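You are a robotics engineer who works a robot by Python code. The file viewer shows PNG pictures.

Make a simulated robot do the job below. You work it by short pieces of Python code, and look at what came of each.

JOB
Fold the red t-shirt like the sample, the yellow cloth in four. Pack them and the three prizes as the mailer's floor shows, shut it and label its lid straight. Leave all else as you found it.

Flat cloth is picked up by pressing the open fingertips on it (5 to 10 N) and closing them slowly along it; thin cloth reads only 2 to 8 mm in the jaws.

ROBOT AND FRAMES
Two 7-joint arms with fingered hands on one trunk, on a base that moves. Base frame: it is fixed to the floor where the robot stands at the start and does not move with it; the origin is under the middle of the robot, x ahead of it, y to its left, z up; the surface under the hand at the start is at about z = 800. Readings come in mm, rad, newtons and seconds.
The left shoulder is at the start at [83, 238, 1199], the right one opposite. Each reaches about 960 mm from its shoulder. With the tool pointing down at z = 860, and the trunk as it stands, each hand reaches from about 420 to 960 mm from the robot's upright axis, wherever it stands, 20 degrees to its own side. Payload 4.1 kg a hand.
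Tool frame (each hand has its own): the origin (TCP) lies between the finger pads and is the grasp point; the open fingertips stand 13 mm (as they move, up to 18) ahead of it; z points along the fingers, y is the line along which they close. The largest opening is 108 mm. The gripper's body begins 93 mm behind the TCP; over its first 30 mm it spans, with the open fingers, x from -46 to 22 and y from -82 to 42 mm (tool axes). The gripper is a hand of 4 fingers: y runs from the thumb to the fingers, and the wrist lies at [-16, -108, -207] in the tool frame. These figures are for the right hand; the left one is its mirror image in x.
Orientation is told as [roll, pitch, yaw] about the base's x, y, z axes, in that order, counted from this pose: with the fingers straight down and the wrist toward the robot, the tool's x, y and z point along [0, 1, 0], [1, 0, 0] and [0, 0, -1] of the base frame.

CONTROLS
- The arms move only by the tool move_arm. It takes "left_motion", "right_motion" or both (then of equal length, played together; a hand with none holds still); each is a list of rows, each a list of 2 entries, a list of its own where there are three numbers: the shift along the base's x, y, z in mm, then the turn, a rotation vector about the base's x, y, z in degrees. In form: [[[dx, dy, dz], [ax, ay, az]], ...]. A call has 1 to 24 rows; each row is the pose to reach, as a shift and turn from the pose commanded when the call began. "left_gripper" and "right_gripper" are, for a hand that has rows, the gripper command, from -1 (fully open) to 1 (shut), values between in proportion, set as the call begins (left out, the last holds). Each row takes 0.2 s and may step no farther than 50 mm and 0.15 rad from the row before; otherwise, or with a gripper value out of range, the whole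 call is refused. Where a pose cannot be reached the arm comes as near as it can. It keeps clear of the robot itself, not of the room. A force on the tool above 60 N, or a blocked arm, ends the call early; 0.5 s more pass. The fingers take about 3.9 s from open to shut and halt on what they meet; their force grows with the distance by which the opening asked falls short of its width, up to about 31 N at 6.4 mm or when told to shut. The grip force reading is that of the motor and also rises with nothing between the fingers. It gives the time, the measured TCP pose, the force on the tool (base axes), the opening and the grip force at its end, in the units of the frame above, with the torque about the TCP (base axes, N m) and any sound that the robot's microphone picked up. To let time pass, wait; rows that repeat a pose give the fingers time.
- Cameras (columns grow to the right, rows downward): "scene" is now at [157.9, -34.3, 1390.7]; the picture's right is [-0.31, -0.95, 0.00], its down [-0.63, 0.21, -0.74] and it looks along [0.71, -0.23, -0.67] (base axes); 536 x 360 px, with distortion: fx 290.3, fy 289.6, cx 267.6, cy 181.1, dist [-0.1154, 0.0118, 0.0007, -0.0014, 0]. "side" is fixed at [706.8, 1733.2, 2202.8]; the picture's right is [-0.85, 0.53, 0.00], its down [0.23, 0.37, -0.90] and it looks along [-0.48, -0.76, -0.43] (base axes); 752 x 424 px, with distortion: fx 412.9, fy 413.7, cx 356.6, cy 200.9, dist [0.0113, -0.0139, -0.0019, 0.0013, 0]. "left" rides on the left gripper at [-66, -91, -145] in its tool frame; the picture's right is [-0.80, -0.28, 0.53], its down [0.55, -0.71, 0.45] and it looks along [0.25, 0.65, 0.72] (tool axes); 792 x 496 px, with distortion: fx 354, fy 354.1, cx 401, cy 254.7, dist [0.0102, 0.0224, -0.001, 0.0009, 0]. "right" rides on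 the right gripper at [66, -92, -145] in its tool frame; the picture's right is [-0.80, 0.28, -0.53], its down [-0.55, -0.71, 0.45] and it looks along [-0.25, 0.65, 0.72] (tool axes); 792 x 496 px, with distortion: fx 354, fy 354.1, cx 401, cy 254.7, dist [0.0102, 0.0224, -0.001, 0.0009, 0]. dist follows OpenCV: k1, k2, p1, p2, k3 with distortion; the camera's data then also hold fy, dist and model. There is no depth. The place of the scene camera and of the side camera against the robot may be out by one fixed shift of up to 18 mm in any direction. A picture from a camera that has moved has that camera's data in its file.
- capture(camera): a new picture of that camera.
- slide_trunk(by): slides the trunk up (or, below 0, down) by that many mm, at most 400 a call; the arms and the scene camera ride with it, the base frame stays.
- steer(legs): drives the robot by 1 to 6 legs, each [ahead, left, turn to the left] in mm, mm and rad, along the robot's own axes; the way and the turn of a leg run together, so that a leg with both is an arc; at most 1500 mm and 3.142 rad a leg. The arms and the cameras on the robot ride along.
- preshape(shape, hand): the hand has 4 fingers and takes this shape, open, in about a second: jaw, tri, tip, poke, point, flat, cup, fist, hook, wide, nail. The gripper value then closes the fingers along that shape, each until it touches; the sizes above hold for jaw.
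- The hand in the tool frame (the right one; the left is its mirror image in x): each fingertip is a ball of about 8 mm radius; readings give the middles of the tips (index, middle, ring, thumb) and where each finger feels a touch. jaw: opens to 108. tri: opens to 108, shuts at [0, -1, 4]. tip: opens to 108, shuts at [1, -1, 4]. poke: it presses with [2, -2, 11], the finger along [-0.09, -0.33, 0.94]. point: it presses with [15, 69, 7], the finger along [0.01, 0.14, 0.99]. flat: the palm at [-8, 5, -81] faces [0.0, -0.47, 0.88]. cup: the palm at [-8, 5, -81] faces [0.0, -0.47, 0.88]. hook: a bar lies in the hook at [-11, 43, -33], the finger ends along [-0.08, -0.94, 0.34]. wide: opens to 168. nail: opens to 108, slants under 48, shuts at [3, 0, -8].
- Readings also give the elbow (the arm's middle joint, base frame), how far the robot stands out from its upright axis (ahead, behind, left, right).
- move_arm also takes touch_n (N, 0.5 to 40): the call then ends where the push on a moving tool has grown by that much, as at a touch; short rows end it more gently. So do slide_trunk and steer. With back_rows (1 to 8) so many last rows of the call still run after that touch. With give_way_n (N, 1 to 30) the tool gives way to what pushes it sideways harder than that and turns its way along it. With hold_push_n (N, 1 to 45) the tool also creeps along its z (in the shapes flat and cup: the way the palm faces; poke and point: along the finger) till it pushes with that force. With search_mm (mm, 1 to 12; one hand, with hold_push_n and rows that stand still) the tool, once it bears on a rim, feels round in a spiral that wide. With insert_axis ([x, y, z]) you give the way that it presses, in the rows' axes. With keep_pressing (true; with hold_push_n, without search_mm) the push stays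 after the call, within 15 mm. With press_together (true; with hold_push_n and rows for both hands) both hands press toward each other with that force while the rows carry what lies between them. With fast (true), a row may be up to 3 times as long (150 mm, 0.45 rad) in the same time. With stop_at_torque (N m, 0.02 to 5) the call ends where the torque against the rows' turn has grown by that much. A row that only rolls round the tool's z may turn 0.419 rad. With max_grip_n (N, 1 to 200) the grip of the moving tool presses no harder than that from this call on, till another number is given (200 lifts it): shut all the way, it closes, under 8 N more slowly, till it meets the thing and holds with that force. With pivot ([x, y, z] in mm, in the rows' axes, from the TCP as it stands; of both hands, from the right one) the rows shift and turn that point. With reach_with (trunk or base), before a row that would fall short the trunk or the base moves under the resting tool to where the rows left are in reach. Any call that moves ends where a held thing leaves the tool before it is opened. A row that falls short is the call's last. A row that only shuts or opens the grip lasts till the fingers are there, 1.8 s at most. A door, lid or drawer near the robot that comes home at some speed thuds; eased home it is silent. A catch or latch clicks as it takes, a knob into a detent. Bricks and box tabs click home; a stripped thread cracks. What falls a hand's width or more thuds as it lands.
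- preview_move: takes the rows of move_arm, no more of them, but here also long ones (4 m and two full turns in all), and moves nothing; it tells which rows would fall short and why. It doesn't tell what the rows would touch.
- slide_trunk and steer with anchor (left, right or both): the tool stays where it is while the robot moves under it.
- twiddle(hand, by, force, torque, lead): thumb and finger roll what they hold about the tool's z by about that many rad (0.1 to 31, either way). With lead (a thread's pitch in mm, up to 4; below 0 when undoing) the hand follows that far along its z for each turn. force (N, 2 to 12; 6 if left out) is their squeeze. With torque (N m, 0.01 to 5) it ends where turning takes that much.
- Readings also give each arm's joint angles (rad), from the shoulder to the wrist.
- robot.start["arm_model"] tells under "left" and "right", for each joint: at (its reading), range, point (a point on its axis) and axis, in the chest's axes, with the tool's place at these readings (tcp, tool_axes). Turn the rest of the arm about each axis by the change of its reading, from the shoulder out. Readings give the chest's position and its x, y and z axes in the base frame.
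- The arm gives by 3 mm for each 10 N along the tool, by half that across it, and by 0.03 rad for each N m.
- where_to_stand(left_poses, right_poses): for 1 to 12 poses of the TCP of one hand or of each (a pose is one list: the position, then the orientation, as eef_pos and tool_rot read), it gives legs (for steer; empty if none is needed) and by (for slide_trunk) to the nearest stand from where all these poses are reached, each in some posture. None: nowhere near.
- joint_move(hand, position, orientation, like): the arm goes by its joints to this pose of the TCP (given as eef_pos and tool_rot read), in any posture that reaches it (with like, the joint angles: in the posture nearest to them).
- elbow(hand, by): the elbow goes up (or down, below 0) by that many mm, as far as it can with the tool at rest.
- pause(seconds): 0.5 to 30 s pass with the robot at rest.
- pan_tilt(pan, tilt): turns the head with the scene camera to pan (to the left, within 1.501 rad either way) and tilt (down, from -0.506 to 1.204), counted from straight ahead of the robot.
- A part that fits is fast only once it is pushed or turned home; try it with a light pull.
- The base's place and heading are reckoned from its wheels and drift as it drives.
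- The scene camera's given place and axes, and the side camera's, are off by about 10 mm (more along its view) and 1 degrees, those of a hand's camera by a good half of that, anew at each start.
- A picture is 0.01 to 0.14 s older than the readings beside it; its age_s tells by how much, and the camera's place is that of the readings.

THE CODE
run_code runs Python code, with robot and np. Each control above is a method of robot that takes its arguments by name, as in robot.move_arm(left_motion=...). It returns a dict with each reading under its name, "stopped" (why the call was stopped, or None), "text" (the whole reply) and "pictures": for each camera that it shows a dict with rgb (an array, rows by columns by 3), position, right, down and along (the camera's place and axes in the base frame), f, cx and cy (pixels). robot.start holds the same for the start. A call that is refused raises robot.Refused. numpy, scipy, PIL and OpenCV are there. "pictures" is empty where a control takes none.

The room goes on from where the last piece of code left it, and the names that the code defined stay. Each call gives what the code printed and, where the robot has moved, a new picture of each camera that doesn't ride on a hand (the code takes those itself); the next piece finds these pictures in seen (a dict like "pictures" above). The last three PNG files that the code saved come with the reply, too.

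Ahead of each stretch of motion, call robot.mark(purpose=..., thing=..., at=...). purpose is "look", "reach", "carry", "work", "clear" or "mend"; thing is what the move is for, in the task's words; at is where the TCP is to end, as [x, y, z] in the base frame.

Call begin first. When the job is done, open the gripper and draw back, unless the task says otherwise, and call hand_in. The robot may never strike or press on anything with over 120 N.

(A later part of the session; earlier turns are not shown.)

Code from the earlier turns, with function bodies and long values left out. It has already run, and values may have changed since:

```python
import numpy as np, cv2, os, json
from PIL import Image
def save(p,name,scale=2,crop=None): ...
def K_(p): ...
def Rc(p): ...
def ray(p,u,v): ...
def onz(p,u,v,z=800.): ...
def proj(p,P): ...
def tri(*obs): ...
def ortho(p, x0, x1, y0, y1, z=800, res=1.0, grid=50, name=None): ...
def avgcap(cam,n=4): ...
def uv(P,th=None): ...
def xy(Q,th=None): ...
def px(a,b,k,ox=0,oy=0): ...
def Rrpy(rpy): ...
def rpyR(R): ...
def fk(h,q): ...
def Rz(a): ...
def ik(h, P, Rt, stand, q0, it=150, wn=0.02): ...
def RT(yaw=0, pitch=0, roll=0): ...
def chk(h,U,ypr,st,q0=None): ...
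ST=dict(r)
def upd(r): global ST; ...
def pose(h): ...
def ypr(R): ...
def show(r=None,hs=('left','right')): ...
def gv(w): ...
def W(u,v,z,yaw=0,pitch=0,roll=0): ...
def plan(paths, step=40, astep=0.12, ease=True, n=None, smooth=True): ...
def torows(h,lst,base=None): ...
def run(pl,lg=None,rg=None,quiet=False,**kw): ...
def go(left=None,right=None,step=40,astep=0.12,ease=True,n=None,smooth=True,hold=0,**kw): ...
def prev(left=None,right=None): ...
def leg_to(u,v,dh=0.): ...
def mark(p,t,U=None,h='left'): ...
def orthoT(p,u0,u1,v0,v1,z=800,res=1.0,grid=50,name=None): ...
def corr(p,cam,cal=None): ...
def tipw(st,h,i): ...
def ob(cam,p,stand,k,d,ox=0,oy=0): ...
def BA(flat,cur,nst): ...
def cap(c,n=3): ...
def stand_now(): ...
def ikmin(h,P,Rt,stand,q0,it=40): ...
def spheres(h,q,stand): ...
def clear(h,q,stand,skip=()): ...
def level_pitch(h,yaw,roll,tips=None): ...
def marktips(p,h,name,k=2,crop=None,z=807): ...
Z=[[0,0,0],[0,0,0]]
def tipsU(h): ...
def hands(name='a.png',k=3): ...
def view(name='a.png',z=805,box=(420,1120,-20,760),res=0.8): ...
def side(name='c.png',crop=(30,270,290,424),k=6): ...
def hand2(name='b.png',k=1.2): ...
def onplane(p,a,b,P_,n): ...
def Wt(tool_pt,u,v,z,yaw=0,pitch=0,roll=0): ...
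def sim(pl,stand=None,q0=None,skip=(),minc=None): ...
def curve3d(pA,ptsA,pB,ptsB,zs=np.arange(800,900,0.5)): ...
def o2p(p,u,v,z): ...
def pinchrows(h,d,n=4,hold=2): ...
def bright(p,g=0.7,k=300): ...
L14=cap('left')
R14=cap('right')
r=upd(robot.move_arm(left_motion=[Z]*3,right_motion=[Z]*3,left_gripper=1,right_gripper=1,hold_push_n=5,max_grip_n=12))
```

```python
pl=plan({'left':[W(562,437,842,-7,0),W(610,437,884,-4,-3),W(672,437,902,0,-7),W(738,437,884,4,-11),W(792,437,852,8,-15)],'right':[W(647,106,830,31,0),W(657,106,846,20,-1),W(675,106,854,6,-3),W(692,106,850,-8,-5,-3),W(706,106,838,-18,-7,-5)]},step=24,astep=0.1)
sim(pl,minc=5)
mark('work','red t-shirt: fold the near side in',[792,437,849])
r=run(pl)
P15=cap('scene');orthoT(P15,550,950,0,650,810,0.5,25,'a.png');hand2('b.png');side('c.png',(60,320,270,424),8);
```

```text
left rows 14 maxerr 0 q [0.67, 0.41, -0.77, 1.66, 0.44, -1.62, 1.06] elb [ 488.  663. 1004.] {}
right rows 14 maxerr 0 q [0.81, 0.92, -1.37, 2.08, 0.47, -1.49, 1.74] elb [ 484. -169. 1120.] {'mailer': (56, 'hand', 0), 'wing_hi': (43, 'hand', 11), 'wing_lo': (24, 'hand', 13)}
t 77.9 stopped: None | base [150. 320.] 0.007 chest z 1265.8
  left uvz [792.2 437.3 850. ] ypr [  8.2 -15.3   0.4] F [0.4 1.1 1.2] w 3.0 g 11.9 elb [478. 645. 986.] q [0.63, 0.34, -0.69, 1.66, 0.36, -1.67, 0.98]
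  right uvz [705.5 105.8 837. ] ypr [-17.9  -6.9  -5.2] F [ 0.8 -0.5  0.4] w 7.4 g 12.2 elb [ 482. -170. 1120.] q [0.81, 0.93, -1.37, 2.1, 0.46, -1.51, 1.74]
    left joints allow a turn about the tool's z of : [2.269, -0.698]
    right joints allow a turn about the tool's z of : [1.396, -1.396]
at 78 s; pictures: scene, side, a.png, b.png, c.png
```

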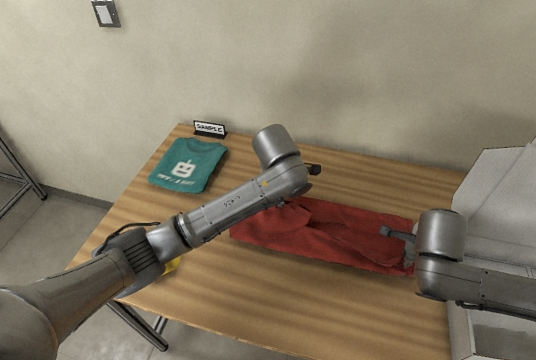

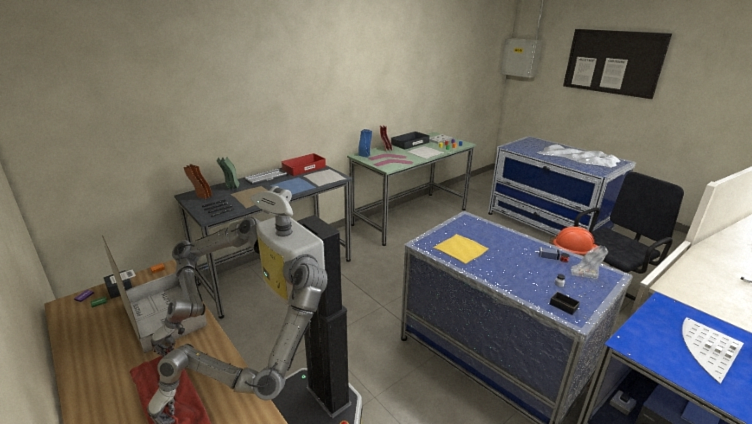

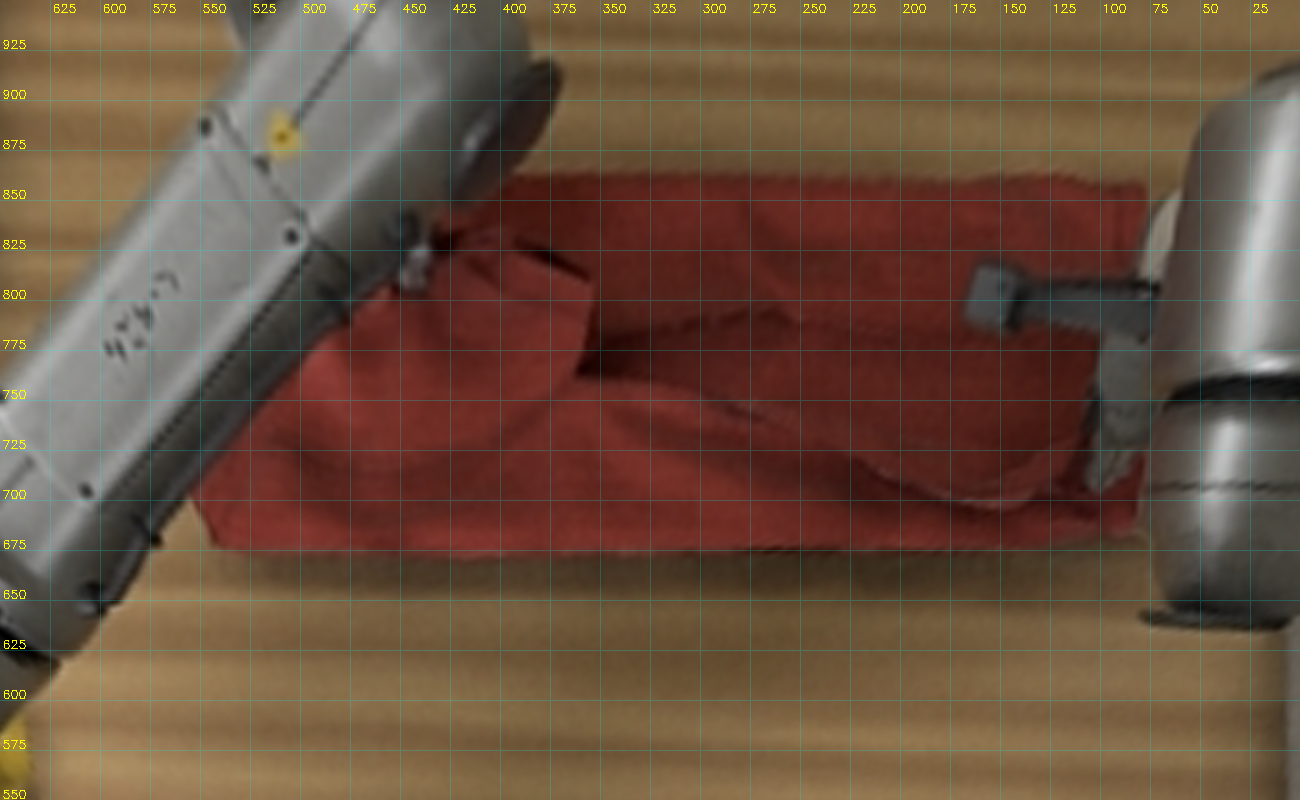

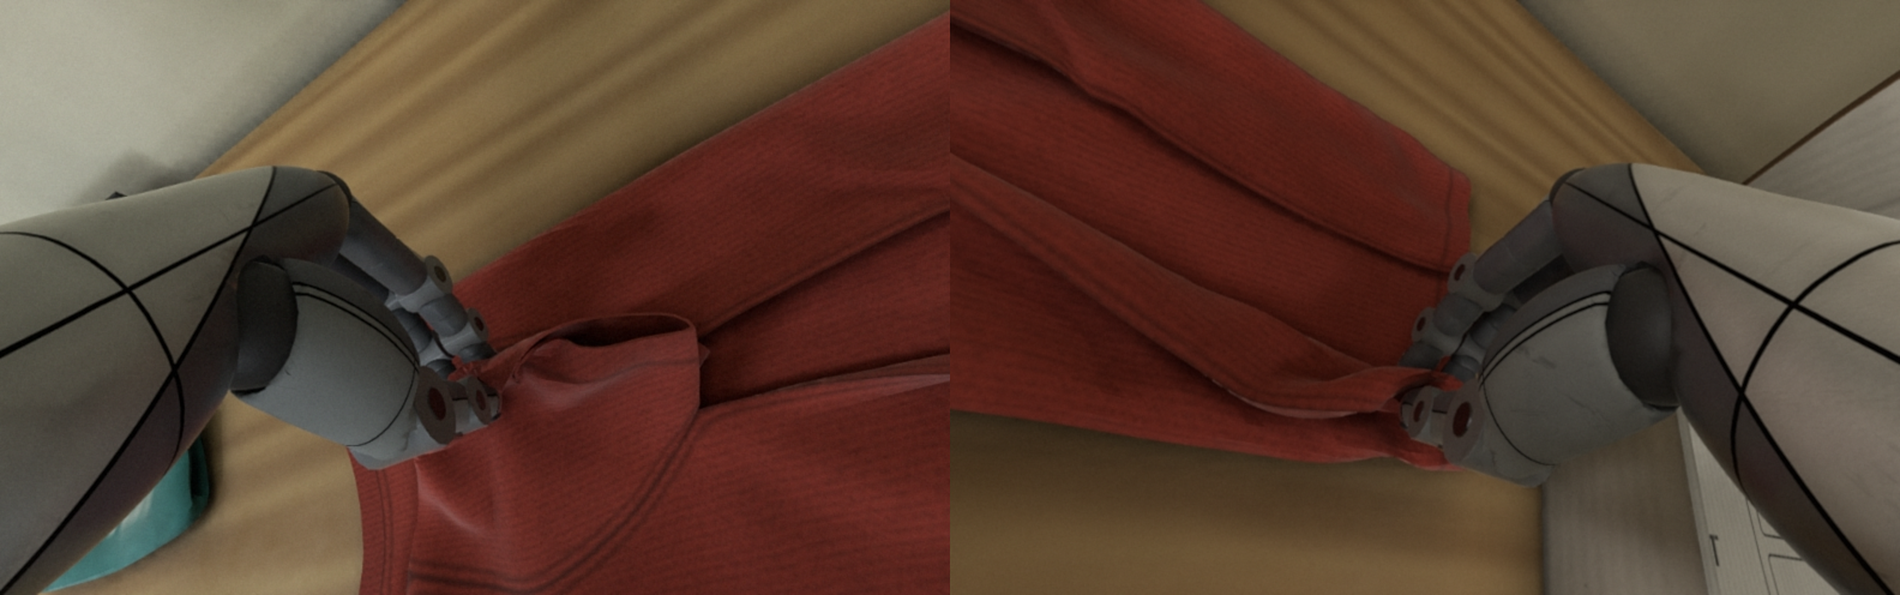

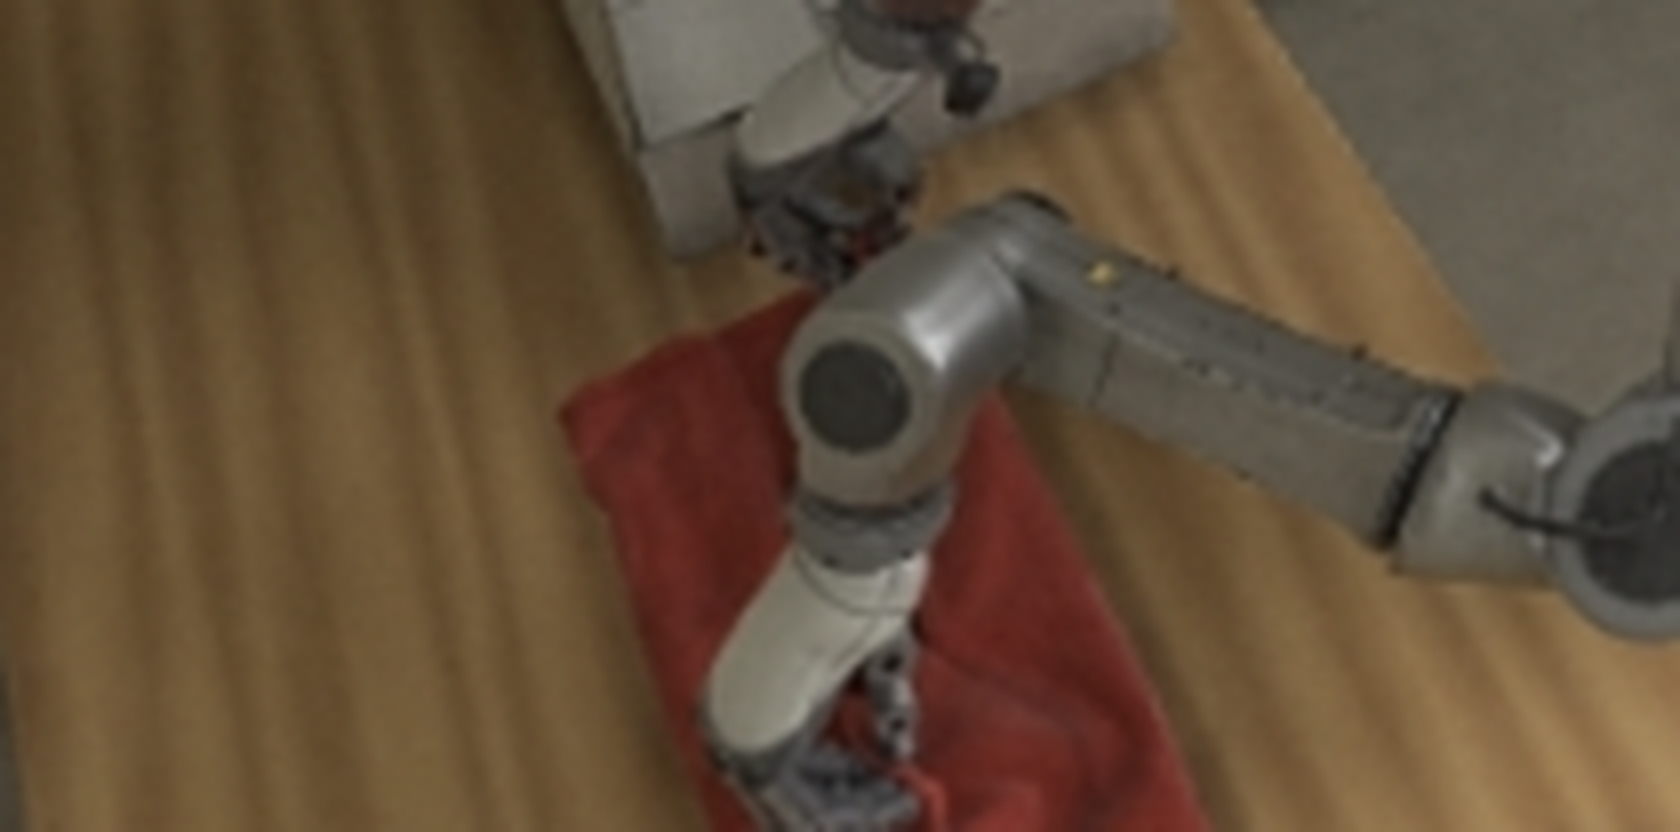

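```python
pl=plan({'left':[W(800,437,848,7,-12),W(825,439,842,4,-5),W(862,441,842,0,0),W(860,450,885,-4,2)],'right':[W(713,107,834,-15,-4,-6),W(735,111,827,-10,1,-7),W(778,116,827,-6,3,-8),W(765,135,872,-6,3,-6)]},step=11,astep=0.06)
sim(pl,minc=8)
mark('clear','red t-shirt: brush the near flap flat',[860,450,885])
r=run(pl,lg=gv(22),rg=gv(22))
P16=cap('scene');orthoT(P16,550,950,0,650,810,0.5,25,'a.png');L16,R16=hand2('b.png');S16=side('c.png',(110,330,230,424),12)
```

```text
left rows 14 maxerr 0 q [0.67, 0.46, -0.76, 1.64, 0.3, -1.32, 0.87] elb [ 488.  682. 1013.] {}
right rows 14 maxerr 0 q [0.9, 0.88, -1.41, 2.01, 0.32, -1.39, 1.6] elb [ 508. -151. 1133.] {'mailer': (59, 'hand', 0), 'wing_hi': (30, 'hand', 13), 'wing_lo': (21, 'hand', 5)}
t 81.5 stopped: None | base [150. 320.] 0.007 chest z 1266.2
  left uvz [859.8 450.2 884.9] ypr [-4.   2.2  0. ] F [1.6 0.9 1.9] w 22.4 g 0.1 elb [ 483.  679. 1004.] q [0.65, 0.44, -0.73, 1.66, 0.27, -1.34, 0.85]
  right uvz [765.4 135.3 871.4] ypr [-6.1  2.9 -5.8] F [ 1.6 -0.9  0.3] w 21.1 g 0.1 elb [ 507. -152. 1135.] q [0.9, 0.89, -1.41, 2.03, 0.32, -1.4, 1.62]
    left joints allow a turn about the tool's z of : [2.269, -2.269]
    right joints allow a turn about the tool's z of : [1.396, -1.222]
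at 81 s; pictures: scene, side, a.png, b.png, c.png
```

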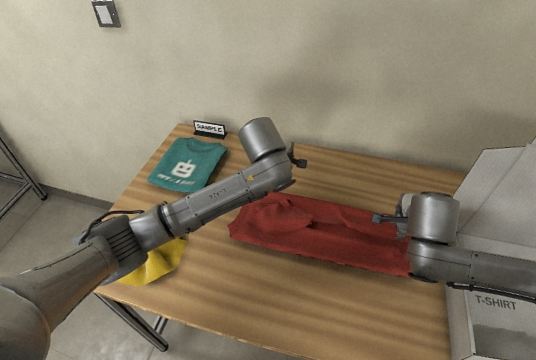

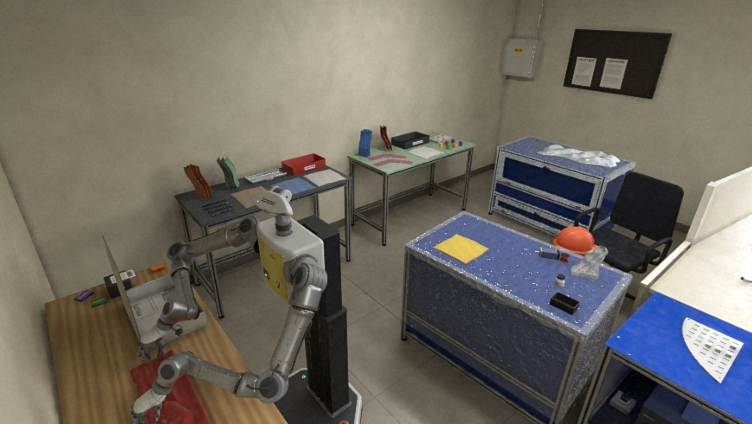

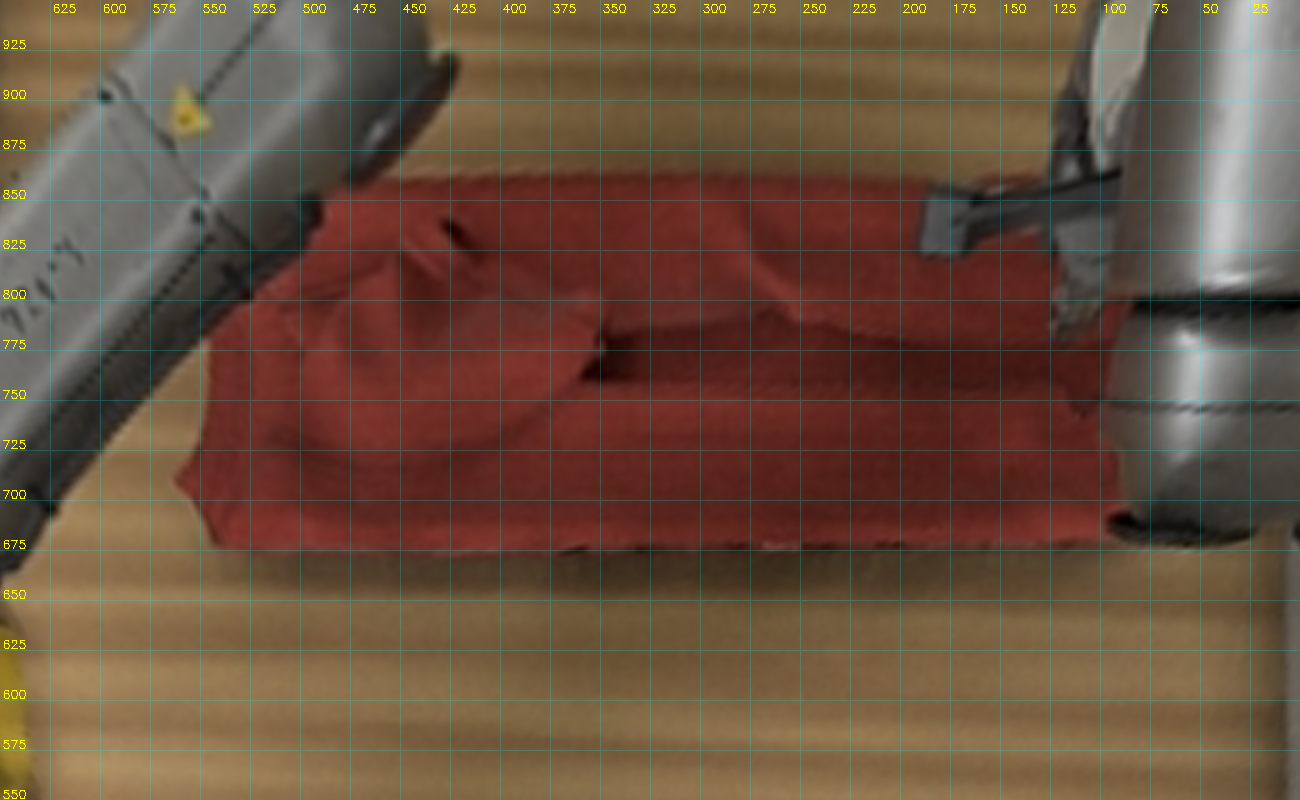

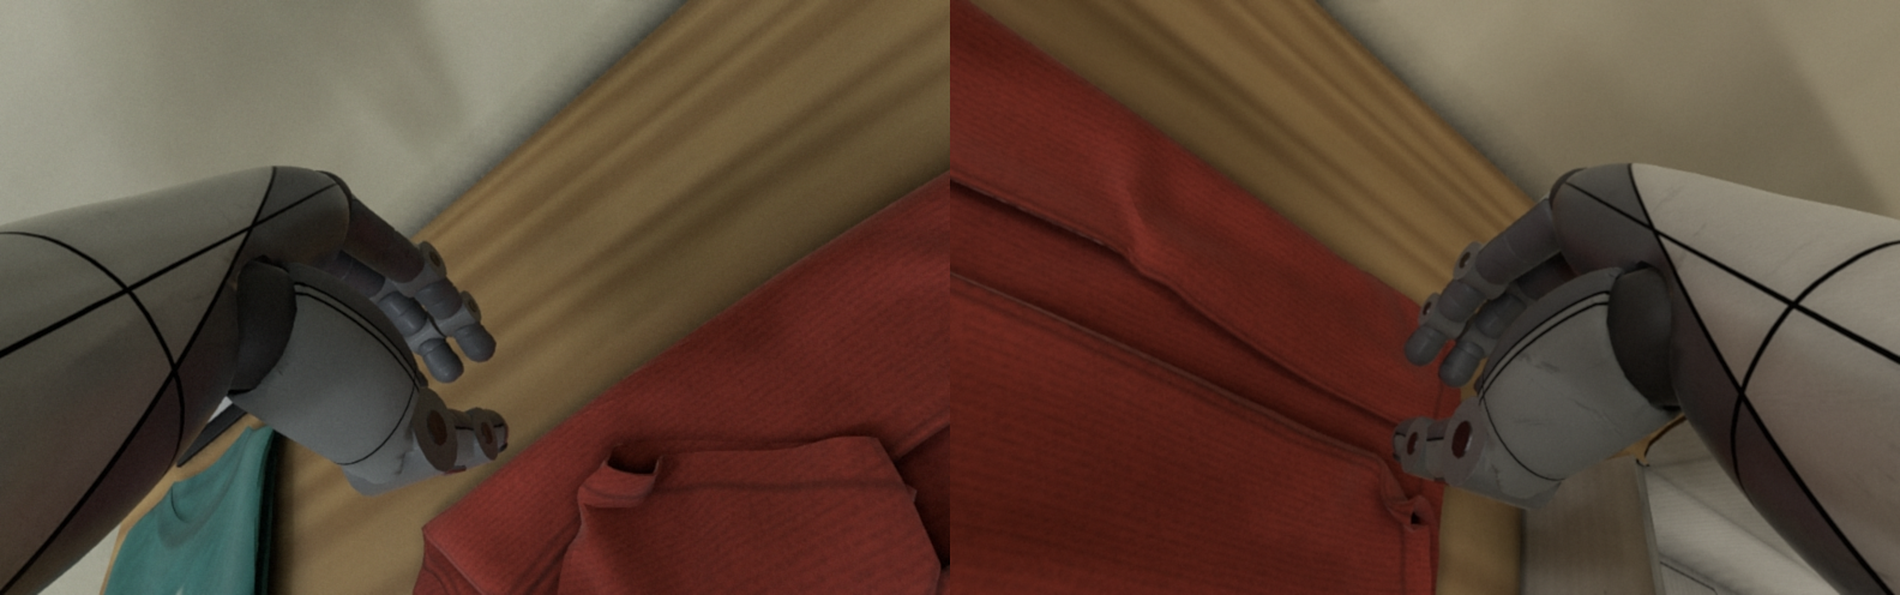

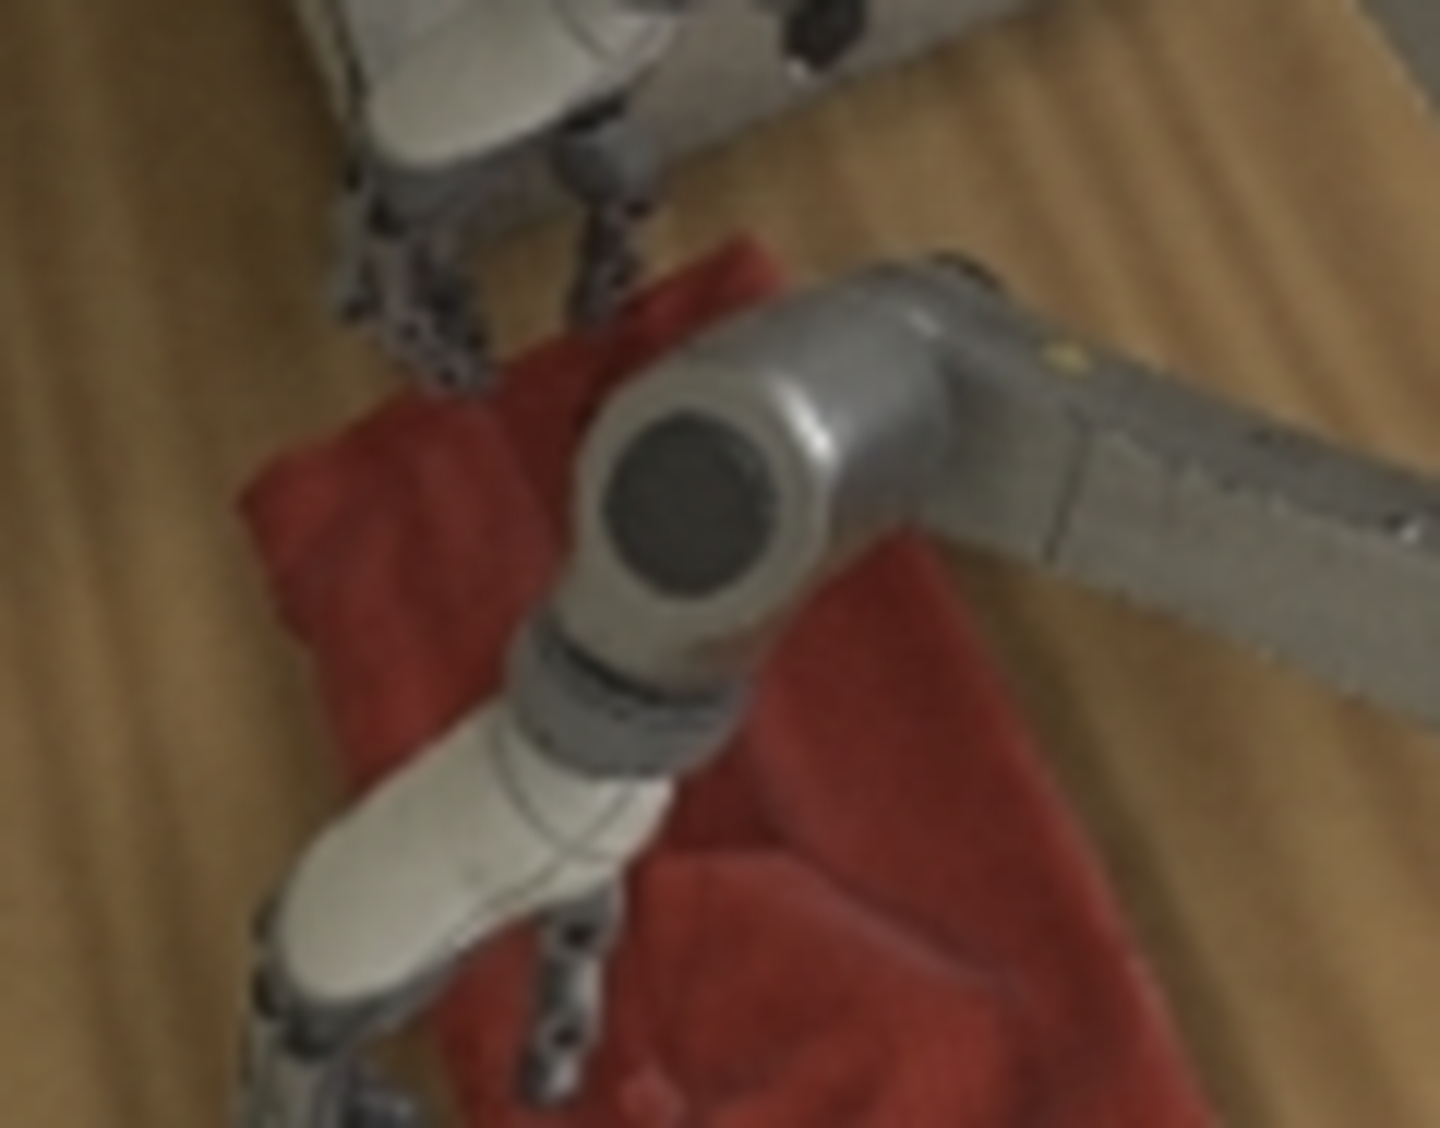

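```python
def selfclear(qs,stand=None):
    stand=stand or stand_now(); a=spheres('left',qs['left'],stand); b=spheres('right',qs['right'],stand)
    return min((round(np.linalg.norm(x[1]-y[1])-x[2]-y[2]),x[0],y[0]) for x in a for y in b)
def sim2(pl,stand=None,q0=None):
    stand=stand or stand_now(); q={h:np.array(ST[h+'_joint angles']) if q0 is None else q0[h] for h in pl}; out=[]
    for i in range(len(pl['left'])):
        for h in pl: q[h]=ikmin(h,*pl[h][i],stand,q[h])[0]
        out.append(selfclear(q,stand)+(i,))
    print('self',min(out)); return min(out)[0]
for ry in (90,75):
    pl=plan({'left':[W(845,500,890,-50,2),W(832,527,850,-90,2),W(832,527,820,-90,2),W(832,450,915,-90,-2),W(832,316,965,-90,-6),W(832,190,915,-90,-8),W(832,125,850,-90,-8),W(832,70,846,-90,-8)],
         'right':[W(720,330,900,35,2),W(705,527,850,ry,2),W(705,527,820,ry,2),W(705,450,915,ry,4),W(705,316,965,ry,8),W(705,190,915,ry,10),W(705,125,850,ry,10),W(705,70,846,ry,4)]})
    sim(pl);sim2(pl)
orthoT(P16,640,900,400,600,812,0.25,25,'a.png');
```

```text
left rows 40 maxerr 38 q [1.33, -0.21, -1.19, 0.52, 1.55, -0.95, -0.75] elb [ 555.  373. 1160.] {'mailer': (31, 'hand', 39), 'lid': (21, 'hand', 39), 'wing_hi': (-1, 'hand', 39), 'wing_lo': (-13, 'hand', 39)}
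right rows 40 maxerr 0 q [0.97, 1.16, -1.34, 1.77, 2.04, -0.74, -1.14] elb [ 471. -216. 1213.] {'mailer': (46, 'hand', 39), 'lid': (0, 'wrist', 34), 'wing_hi': (-3, 'wrist', 31), 'wing_lo': (21, 'wrist', 36)}
self (28, 'hand', 'hand', 39)
left rows 38 maxerr 37 q [1.38, -0.3, -1.14, 0.31, 1.6, -0.97, -0.89] elb [ 538.  341. 1171.] {'mailer': (29, 'hand', 37), 'lid': (20, 'hand', 37), 'wing_hi': (0, 'hand', 37), 'wing_lo': (-13, 'hand', 37)}
right rows 38 maxerr 0 q [1.1, 1.22, -1.6, 1.9, 1.91, -0.41, -0.79] elb [ 471. -221. 1250.] {'mailer': (44, 'hand', 37), 'lid': (32, 'wrist', 37), 'wing_hi': (29, 'wrist', 29), 'wing_lo': (32, 'hand', 37)}
self (24, 'hand', 'hand', 37)
at 81 s; pictures: a.png
```

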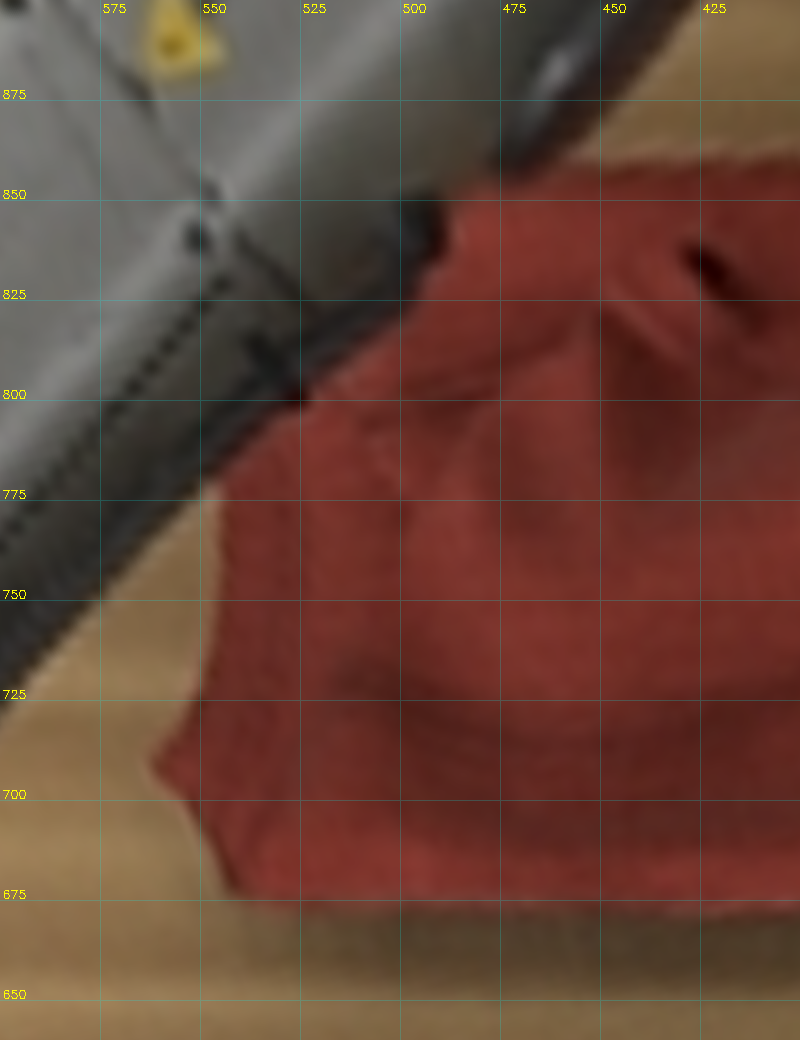

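```python
for dz in (0,-40):
  st=list(stand_now());st[3]+=dz
  q0={h:ikmin(h,*pose(h),st,ST[h+'_joint angles'])[0] for h in ('left','right')}
  for ly,ry in ((-85,84),):
    pl=plan({'left':[W(845,500,890,-50,2),W(830,525,850,ly,2),W(830,525,820,ly,2),W(830,562,850,ly,2),W(830,500,925,ly,-2),W(830,371,968,ly,-6),W(830,245,920,ly,-8),W(830,180,852,ly,-8),W(830,122,846,ly,-4)],
         'right':[W(720,330,900,35,2),W(702,525,850,ry,2),W(702,525,820,ry,2),W(702,562,850,ry,2),W(702,500,925,ry,4),W(702,371,968,ry,8),W(702,245,920,ry,10),W(702,180,852,ry,10),W(702,122,846,ry,4)]})
    sim(pl,st,q0);sim2(pl,st,q0)
```

```text
left rows 35 maxerr 0 q [1.26, -0.11, -1.05, 0.61, 1.43, -0.97, -0.73] elb [ 568.  413. 1143.] {'wing_hi': (43, 'hand', 34), 'wing_lo': (32, 'hand', 34)}
right rows 35 maxerr 0 q [1.11, 1.12, -1.56, 1.88, 1.9, -0.49, -0.84] elb [ 497. -198. 1235.] {'lid': (15, 'wrist', 33), 'wing_hi': (13, 'wrist', 29), 'wing_lo': (33, 'hand', 34)}
self (39, 'cam', 'hand', 15)
left rows 35 maxerr 0 q [1.26, -0.04, -1.03, 0.79, 1.38, -1.03, -0.6] elb [ 581.  439. 1109.] {'wing_hi': (43, 'hand', 34), 'wing_lo': (32, 'hand', 34)}
right rows 35 maxerr 0 q [1.11, 1.18, -1.48, 1.95, 1.87, -0.57, -0.77] elb [ 486. -210. 1208.] {'lid': (13, 'wrist', 34), 'wing_hi': (12, 'wrist', 29), 'wing_lo': (33, 'hand', 34)}
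self (39, 'cam', 'hand', 15)
at 81 s; pictures: none, as the robot has not moved
```

```python
pl=plan({'left':[W(848,495,892,-48,2),W(830,524,850,-85,2)],'right':[W(725,330,905,36,2),W(702,523,850,81,2)]},step=42,astep=0.125)
sim(pl,minc=10);sim2(pl)
mark('reach','red t-shirt: both shoulders',[830,524,816])
r=run(pl,lg=gv(45),rg=gv(45))
L17=cap('left');R17=cap('right')
a=marktips(L17,'left',None,2.,None,z=808) if False else marktips(L17,'left',None,3,(290,200,600,496),z=808);b=marktips(R17,'right',None,3,(220,200,530,496),z=808)
Image.fromarray(np.hstack([a,b])).save('a.png')
Image.fromarray(np.hstack([orthoT(p,640,900,420,620,808,0.25,25) for p in (L17,R17)])).save('b.png')
print(tipsU('left'),tipsU('right'))
```

```text
left rows 15 maxerr 0 q [0.83, 0.71, -0.78, 1.33, 1.63, -1.18, -1.01] elb [ 515.  754. 1099.] {}
right rows 15 maxerr 0 q [1.35, 0.27, -1.73, 1.53, 1.09, -0.46, 0.38] elb [ 615.  103. 1189.] {'wing_hi': (46, 'hand', 0), 'wing_lo': (59, 'hand', 0)}
self (43, 'cam', 'hand', 14)
t 85.0 stopped: None | base [150. 320.] 0.007 chest z 1265.4
  left uvz [830.2 524.2 850.3] ypr [-84.9   2.3  -0.2] F [3.1 1.4 0.7] w 45.0 g 0.0 elb [ 511.  760. 1094.] q [0.82, 0.72, -0.76, 1.37, 1.61, -1.19, -0.98]
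  right uvz [702.5 523.3 850.4] ypr [81.1  1.9  0.2] F [ 2.  -0.6  0.8] w 41.4 g 0.0 elb [ 617.  102. 1194.] q [1.37, 0.28, -1.74, 1.56, 1.06, -0.45, 0.43]
    left joints allow a turn about the tool's z of : [1.222, -1.222]
    right joints allow a turn about the tool's z of : [2.094, 0.0]
[[823.7, 493.1, 847.2], [842.7, 495.5, 847.4], [860.5, 496.1, 851.5], [830.9, 554.6, 845.9]] [[698.3, 553.8, 846.4], [717.0, 551.3, 846.8], [733.4, 549.1, 850.5], [700.2, 491.7, 846.4]]
at 85 s; pictures: scene, side, a.png, b.png
```

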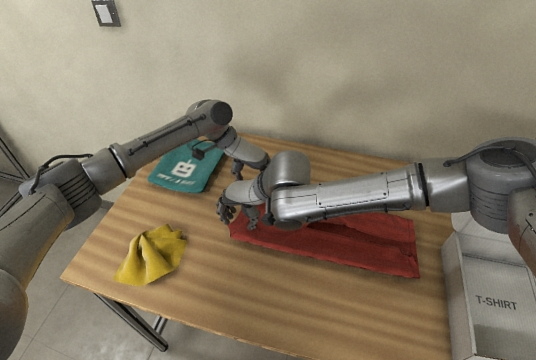

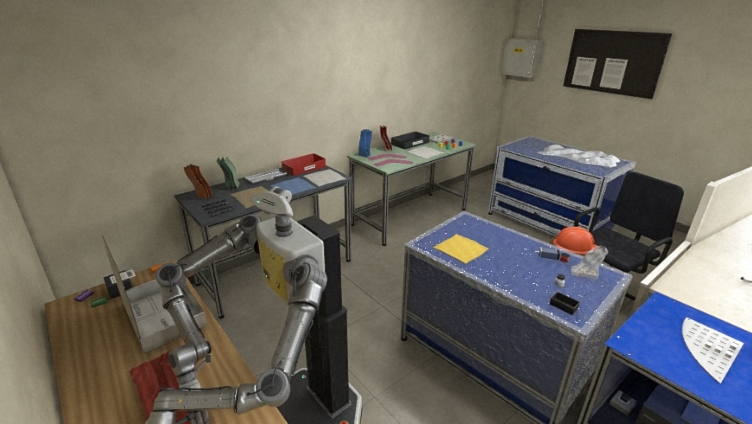

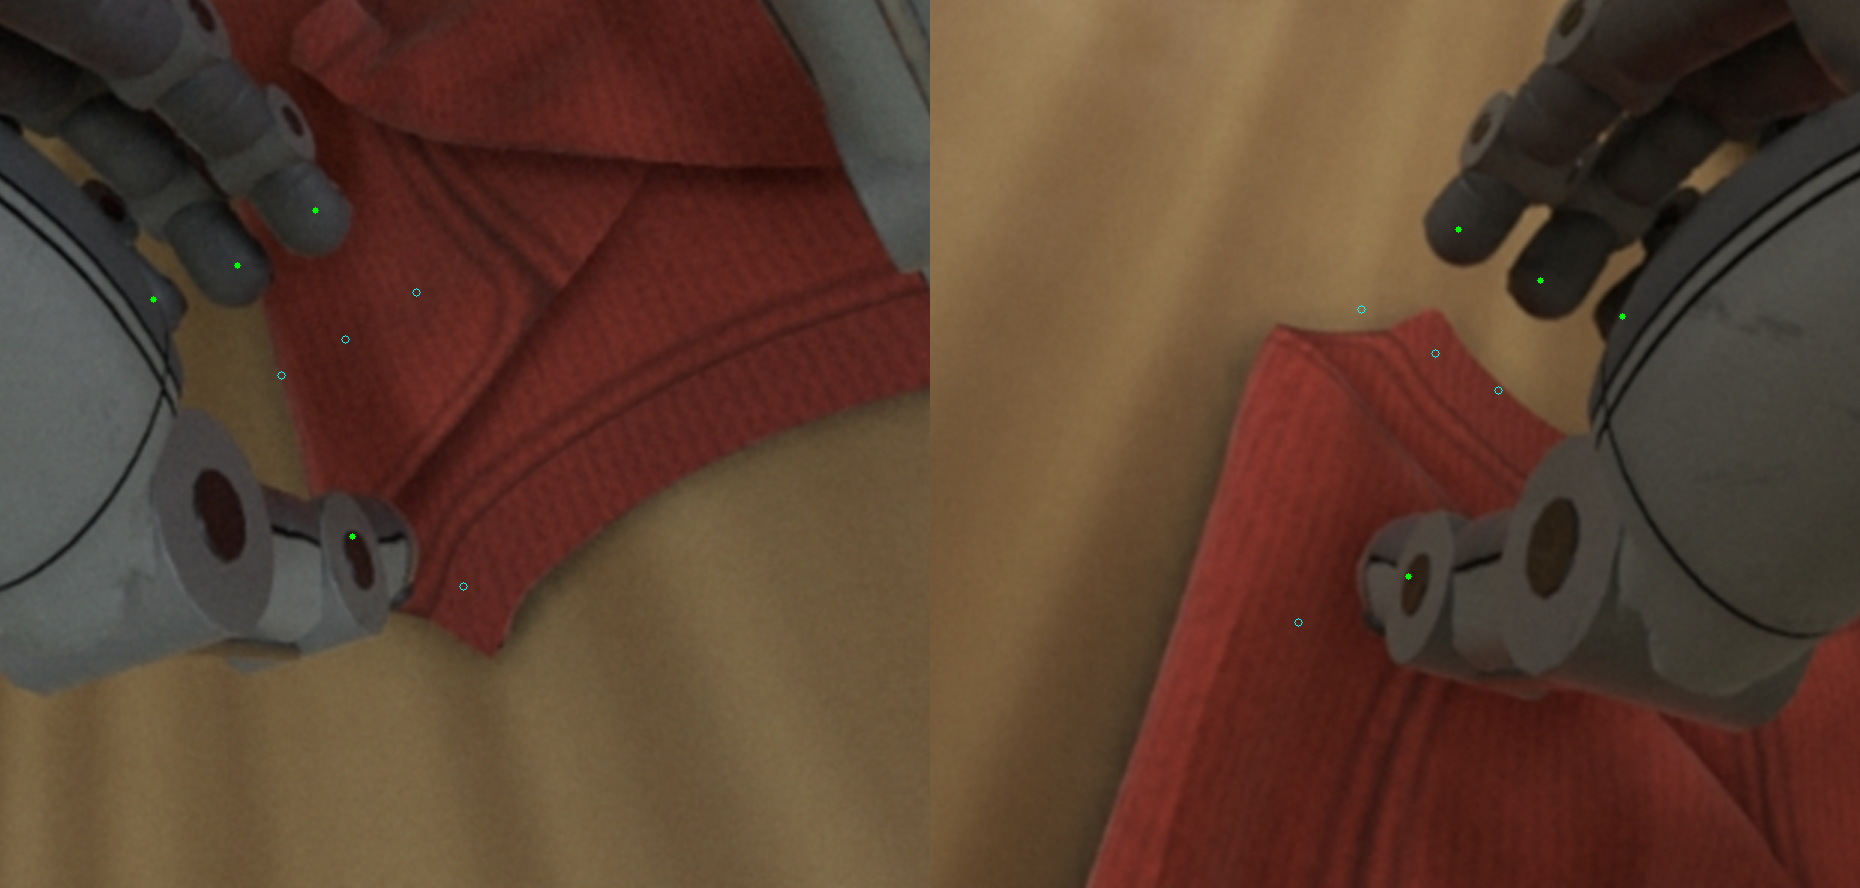

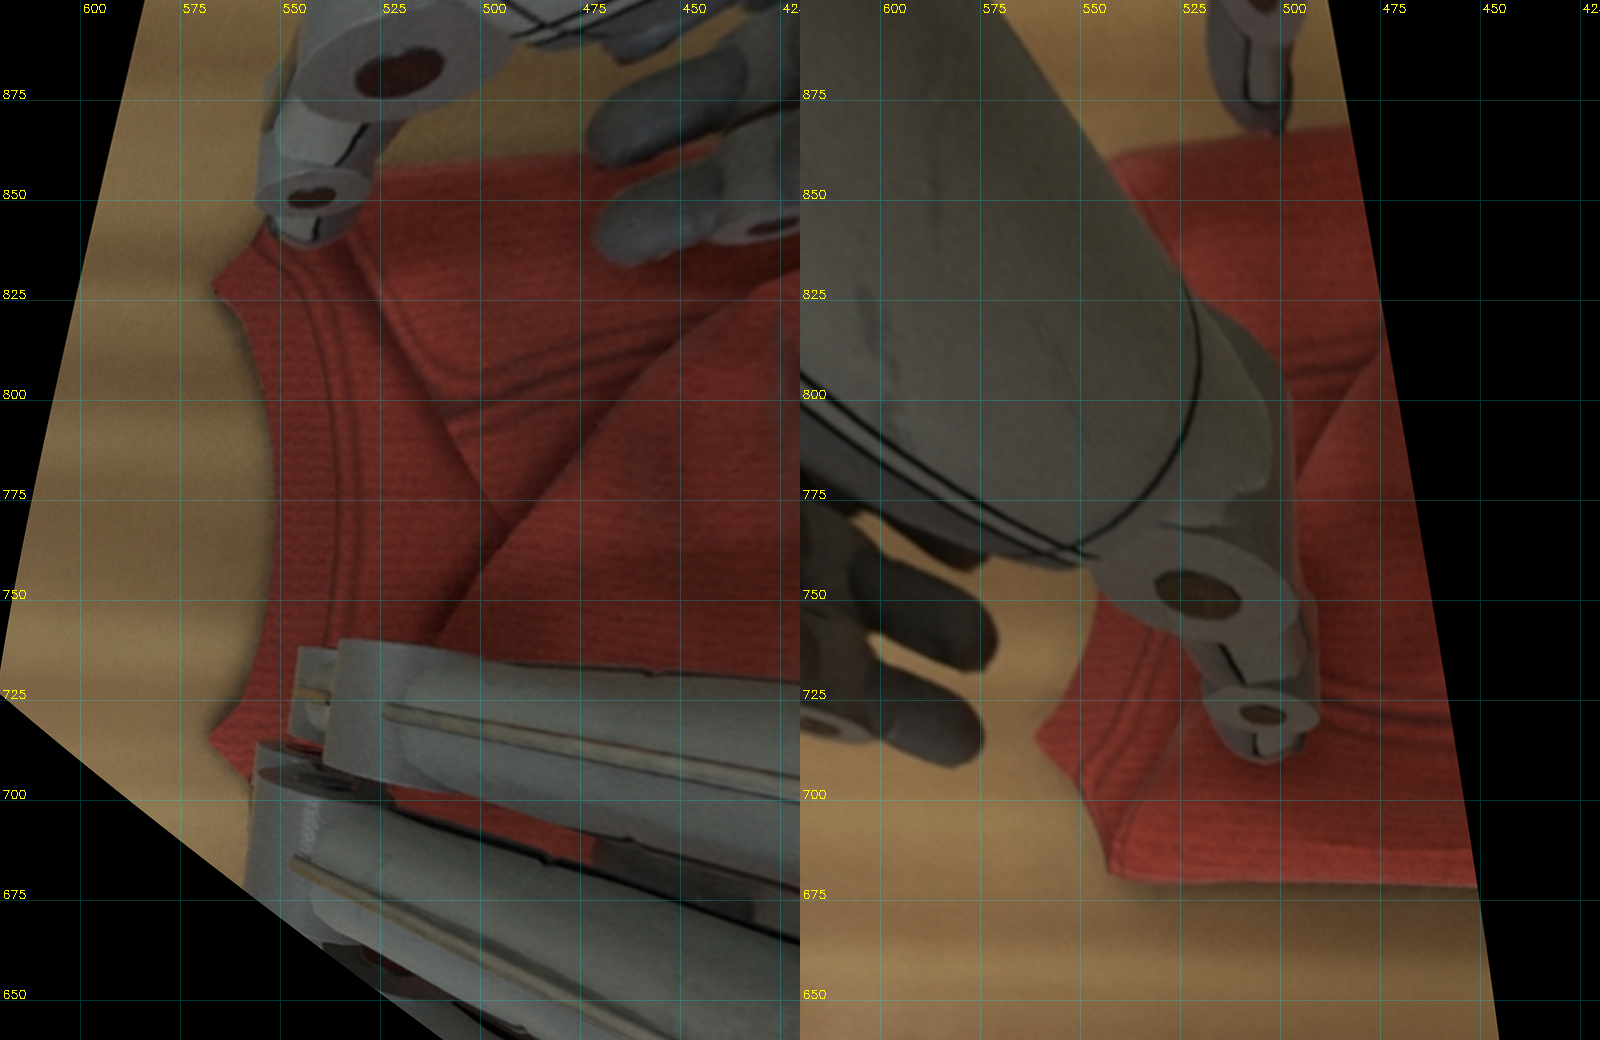

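```python
def pinch2(dl=None,dr=None,w1=16,push=7,grip=12,pre=3):
    hs={h:d for h,d in (('left',dl),('right',dr)) if d is not None}
    if pre: r=upd(robot.move_arm(**{h+'_motion':[Z]*pre for h in hs},hold_push_n=push)); show(r,hs)
    a={h+'_motion':pinchrows(h,d,4,1) for h,d in hs.items()}; a.update({h+'_gripper':gv(w1) for h in hs})
    r=upd(robot.move_arm(**a,hold_push_n=push,max_grip_n=grip)); show(r,hs)
    a={h+'_motion':[Z]*3 for h in hs}; a.update({h+'_gripper':1 for h in hs})
    r=upd(robot.move_arm(**a,hold_push_n=push-2,max_grip_n=grip)); show(r,hs)
    print([r[h+'_fingertips'] for h in hs]); return r
r=go(left=[W(832,523,818,-85,1)],right=[W(703,520,818,81,1)],n=4,quiet=True)
mark('work','red t-shirt: pinch both shoulders',[833,506,816])
r=pinch2(17,-17,w1=18)
hands('a.png');save(cap('scene'),'b.png',8,(190,130,350,270))
```

```text
t 87.9 stopped: None | base [150. 320.] 0.007 chest z 1265.5
  left uvz [832.2 522.5 815.7] ypr [-85.3   0.8  -0. ] F [-0.   0.8  5.1] w 45.2 g 0.0 elb [ 514.  743. 1082.] q [0.81, 0.67, -0.78, 1.29, 1.57, -1.17, -1.04]
  right uvz [702.4 519.8 816.4] ypr [81.2  0.9 -0.5] F [1.6 0.5 5.5] w 43.1 g 0.1 elb [ 611.  108. 1171.] q [1.32, 0.25, -1.76, 1.5, 1.03, -0.44, 0.41]
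    left_mean force : [0.62, 0.11, 3.18]
    right_mean force : [0.99, 0.39, 3.87]
    left joints allow a turn about the tool's z of : [0.873, -1.222]
    right joints allow a turn about the tool's z of : [1.92, 0.0]
t 89.5 stopped: None | base [150. 320.] 0.007 chest z 1265.4
  left uvz [833.4 505.  814.3] ypr [-85.3   0.8  -0. ] F [-0.1  0.9  6. ] w 17.7 g 6.1 elb [ 518.  734. 1079.] q [0.82, 0.65, -0.79, 1.29, 1.55, -1.16, -1.01]
  right uvz [699.9 502.8 814.1] ypr [81.1  1.  -0.5] F [ 3.4 -0.9  4.2] w 16.5 g 4.8 elb [ 611.   89. 1168.] q [1.3, 0.29, -1.76, 1.54, 0.99, -0.44, 0.42]
    left joints allow a turn about the tool's z of : [0.873, -1.222]
    right joints allow a turn about the tool's z of : [2.094, 0.0]
t 90.5 stopped: None | base [150. 320.] 0.007 chest z 1265.4
  left uvz [833.6 505.  815. ] ypr [-85.3   0.8  -0. ] F [1.  0.1 6.1] w 12.0 g 12.5 elb [ 518.  735. 1079.] q [0.82, 0.65, -0.79, 1.29, 1.55, -1.16, -1.01]
  right uvz [700.  502.8 814.8] ypr [81.1  1.1 -0.5] F [ 3.5 -0.5  5.8] w 8.6 g 11.7 elb [ 611.   89. 1168.] q [1.3, 0.29, -1.76, 1.54, 0.99, -0.44, 0.42]
    left_mean force : [-0.23, 0.07, 6.14]
    right_mean force : [3.62, -0.27, 4.92]
    left joints allow a turn about the tool's z of : [0.873, -1.222]
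    right joints allow a turn about the tool's z of : [2.094, 0.0]
[[[-9.1, 10.5, 3.4], [9.8, 11.9, 3.2], [27.8, 8.5, -0.3], [-1.0, -7.1, 0.7]], [[8.3, 10.2, 2.6], [-10.3, 10.5, 3.4], [-27.4, 7.1, 0.2], [2.0, -6.9, 0.6]]]
at 91 s; pictures: scene, side, a.png, b.png
```

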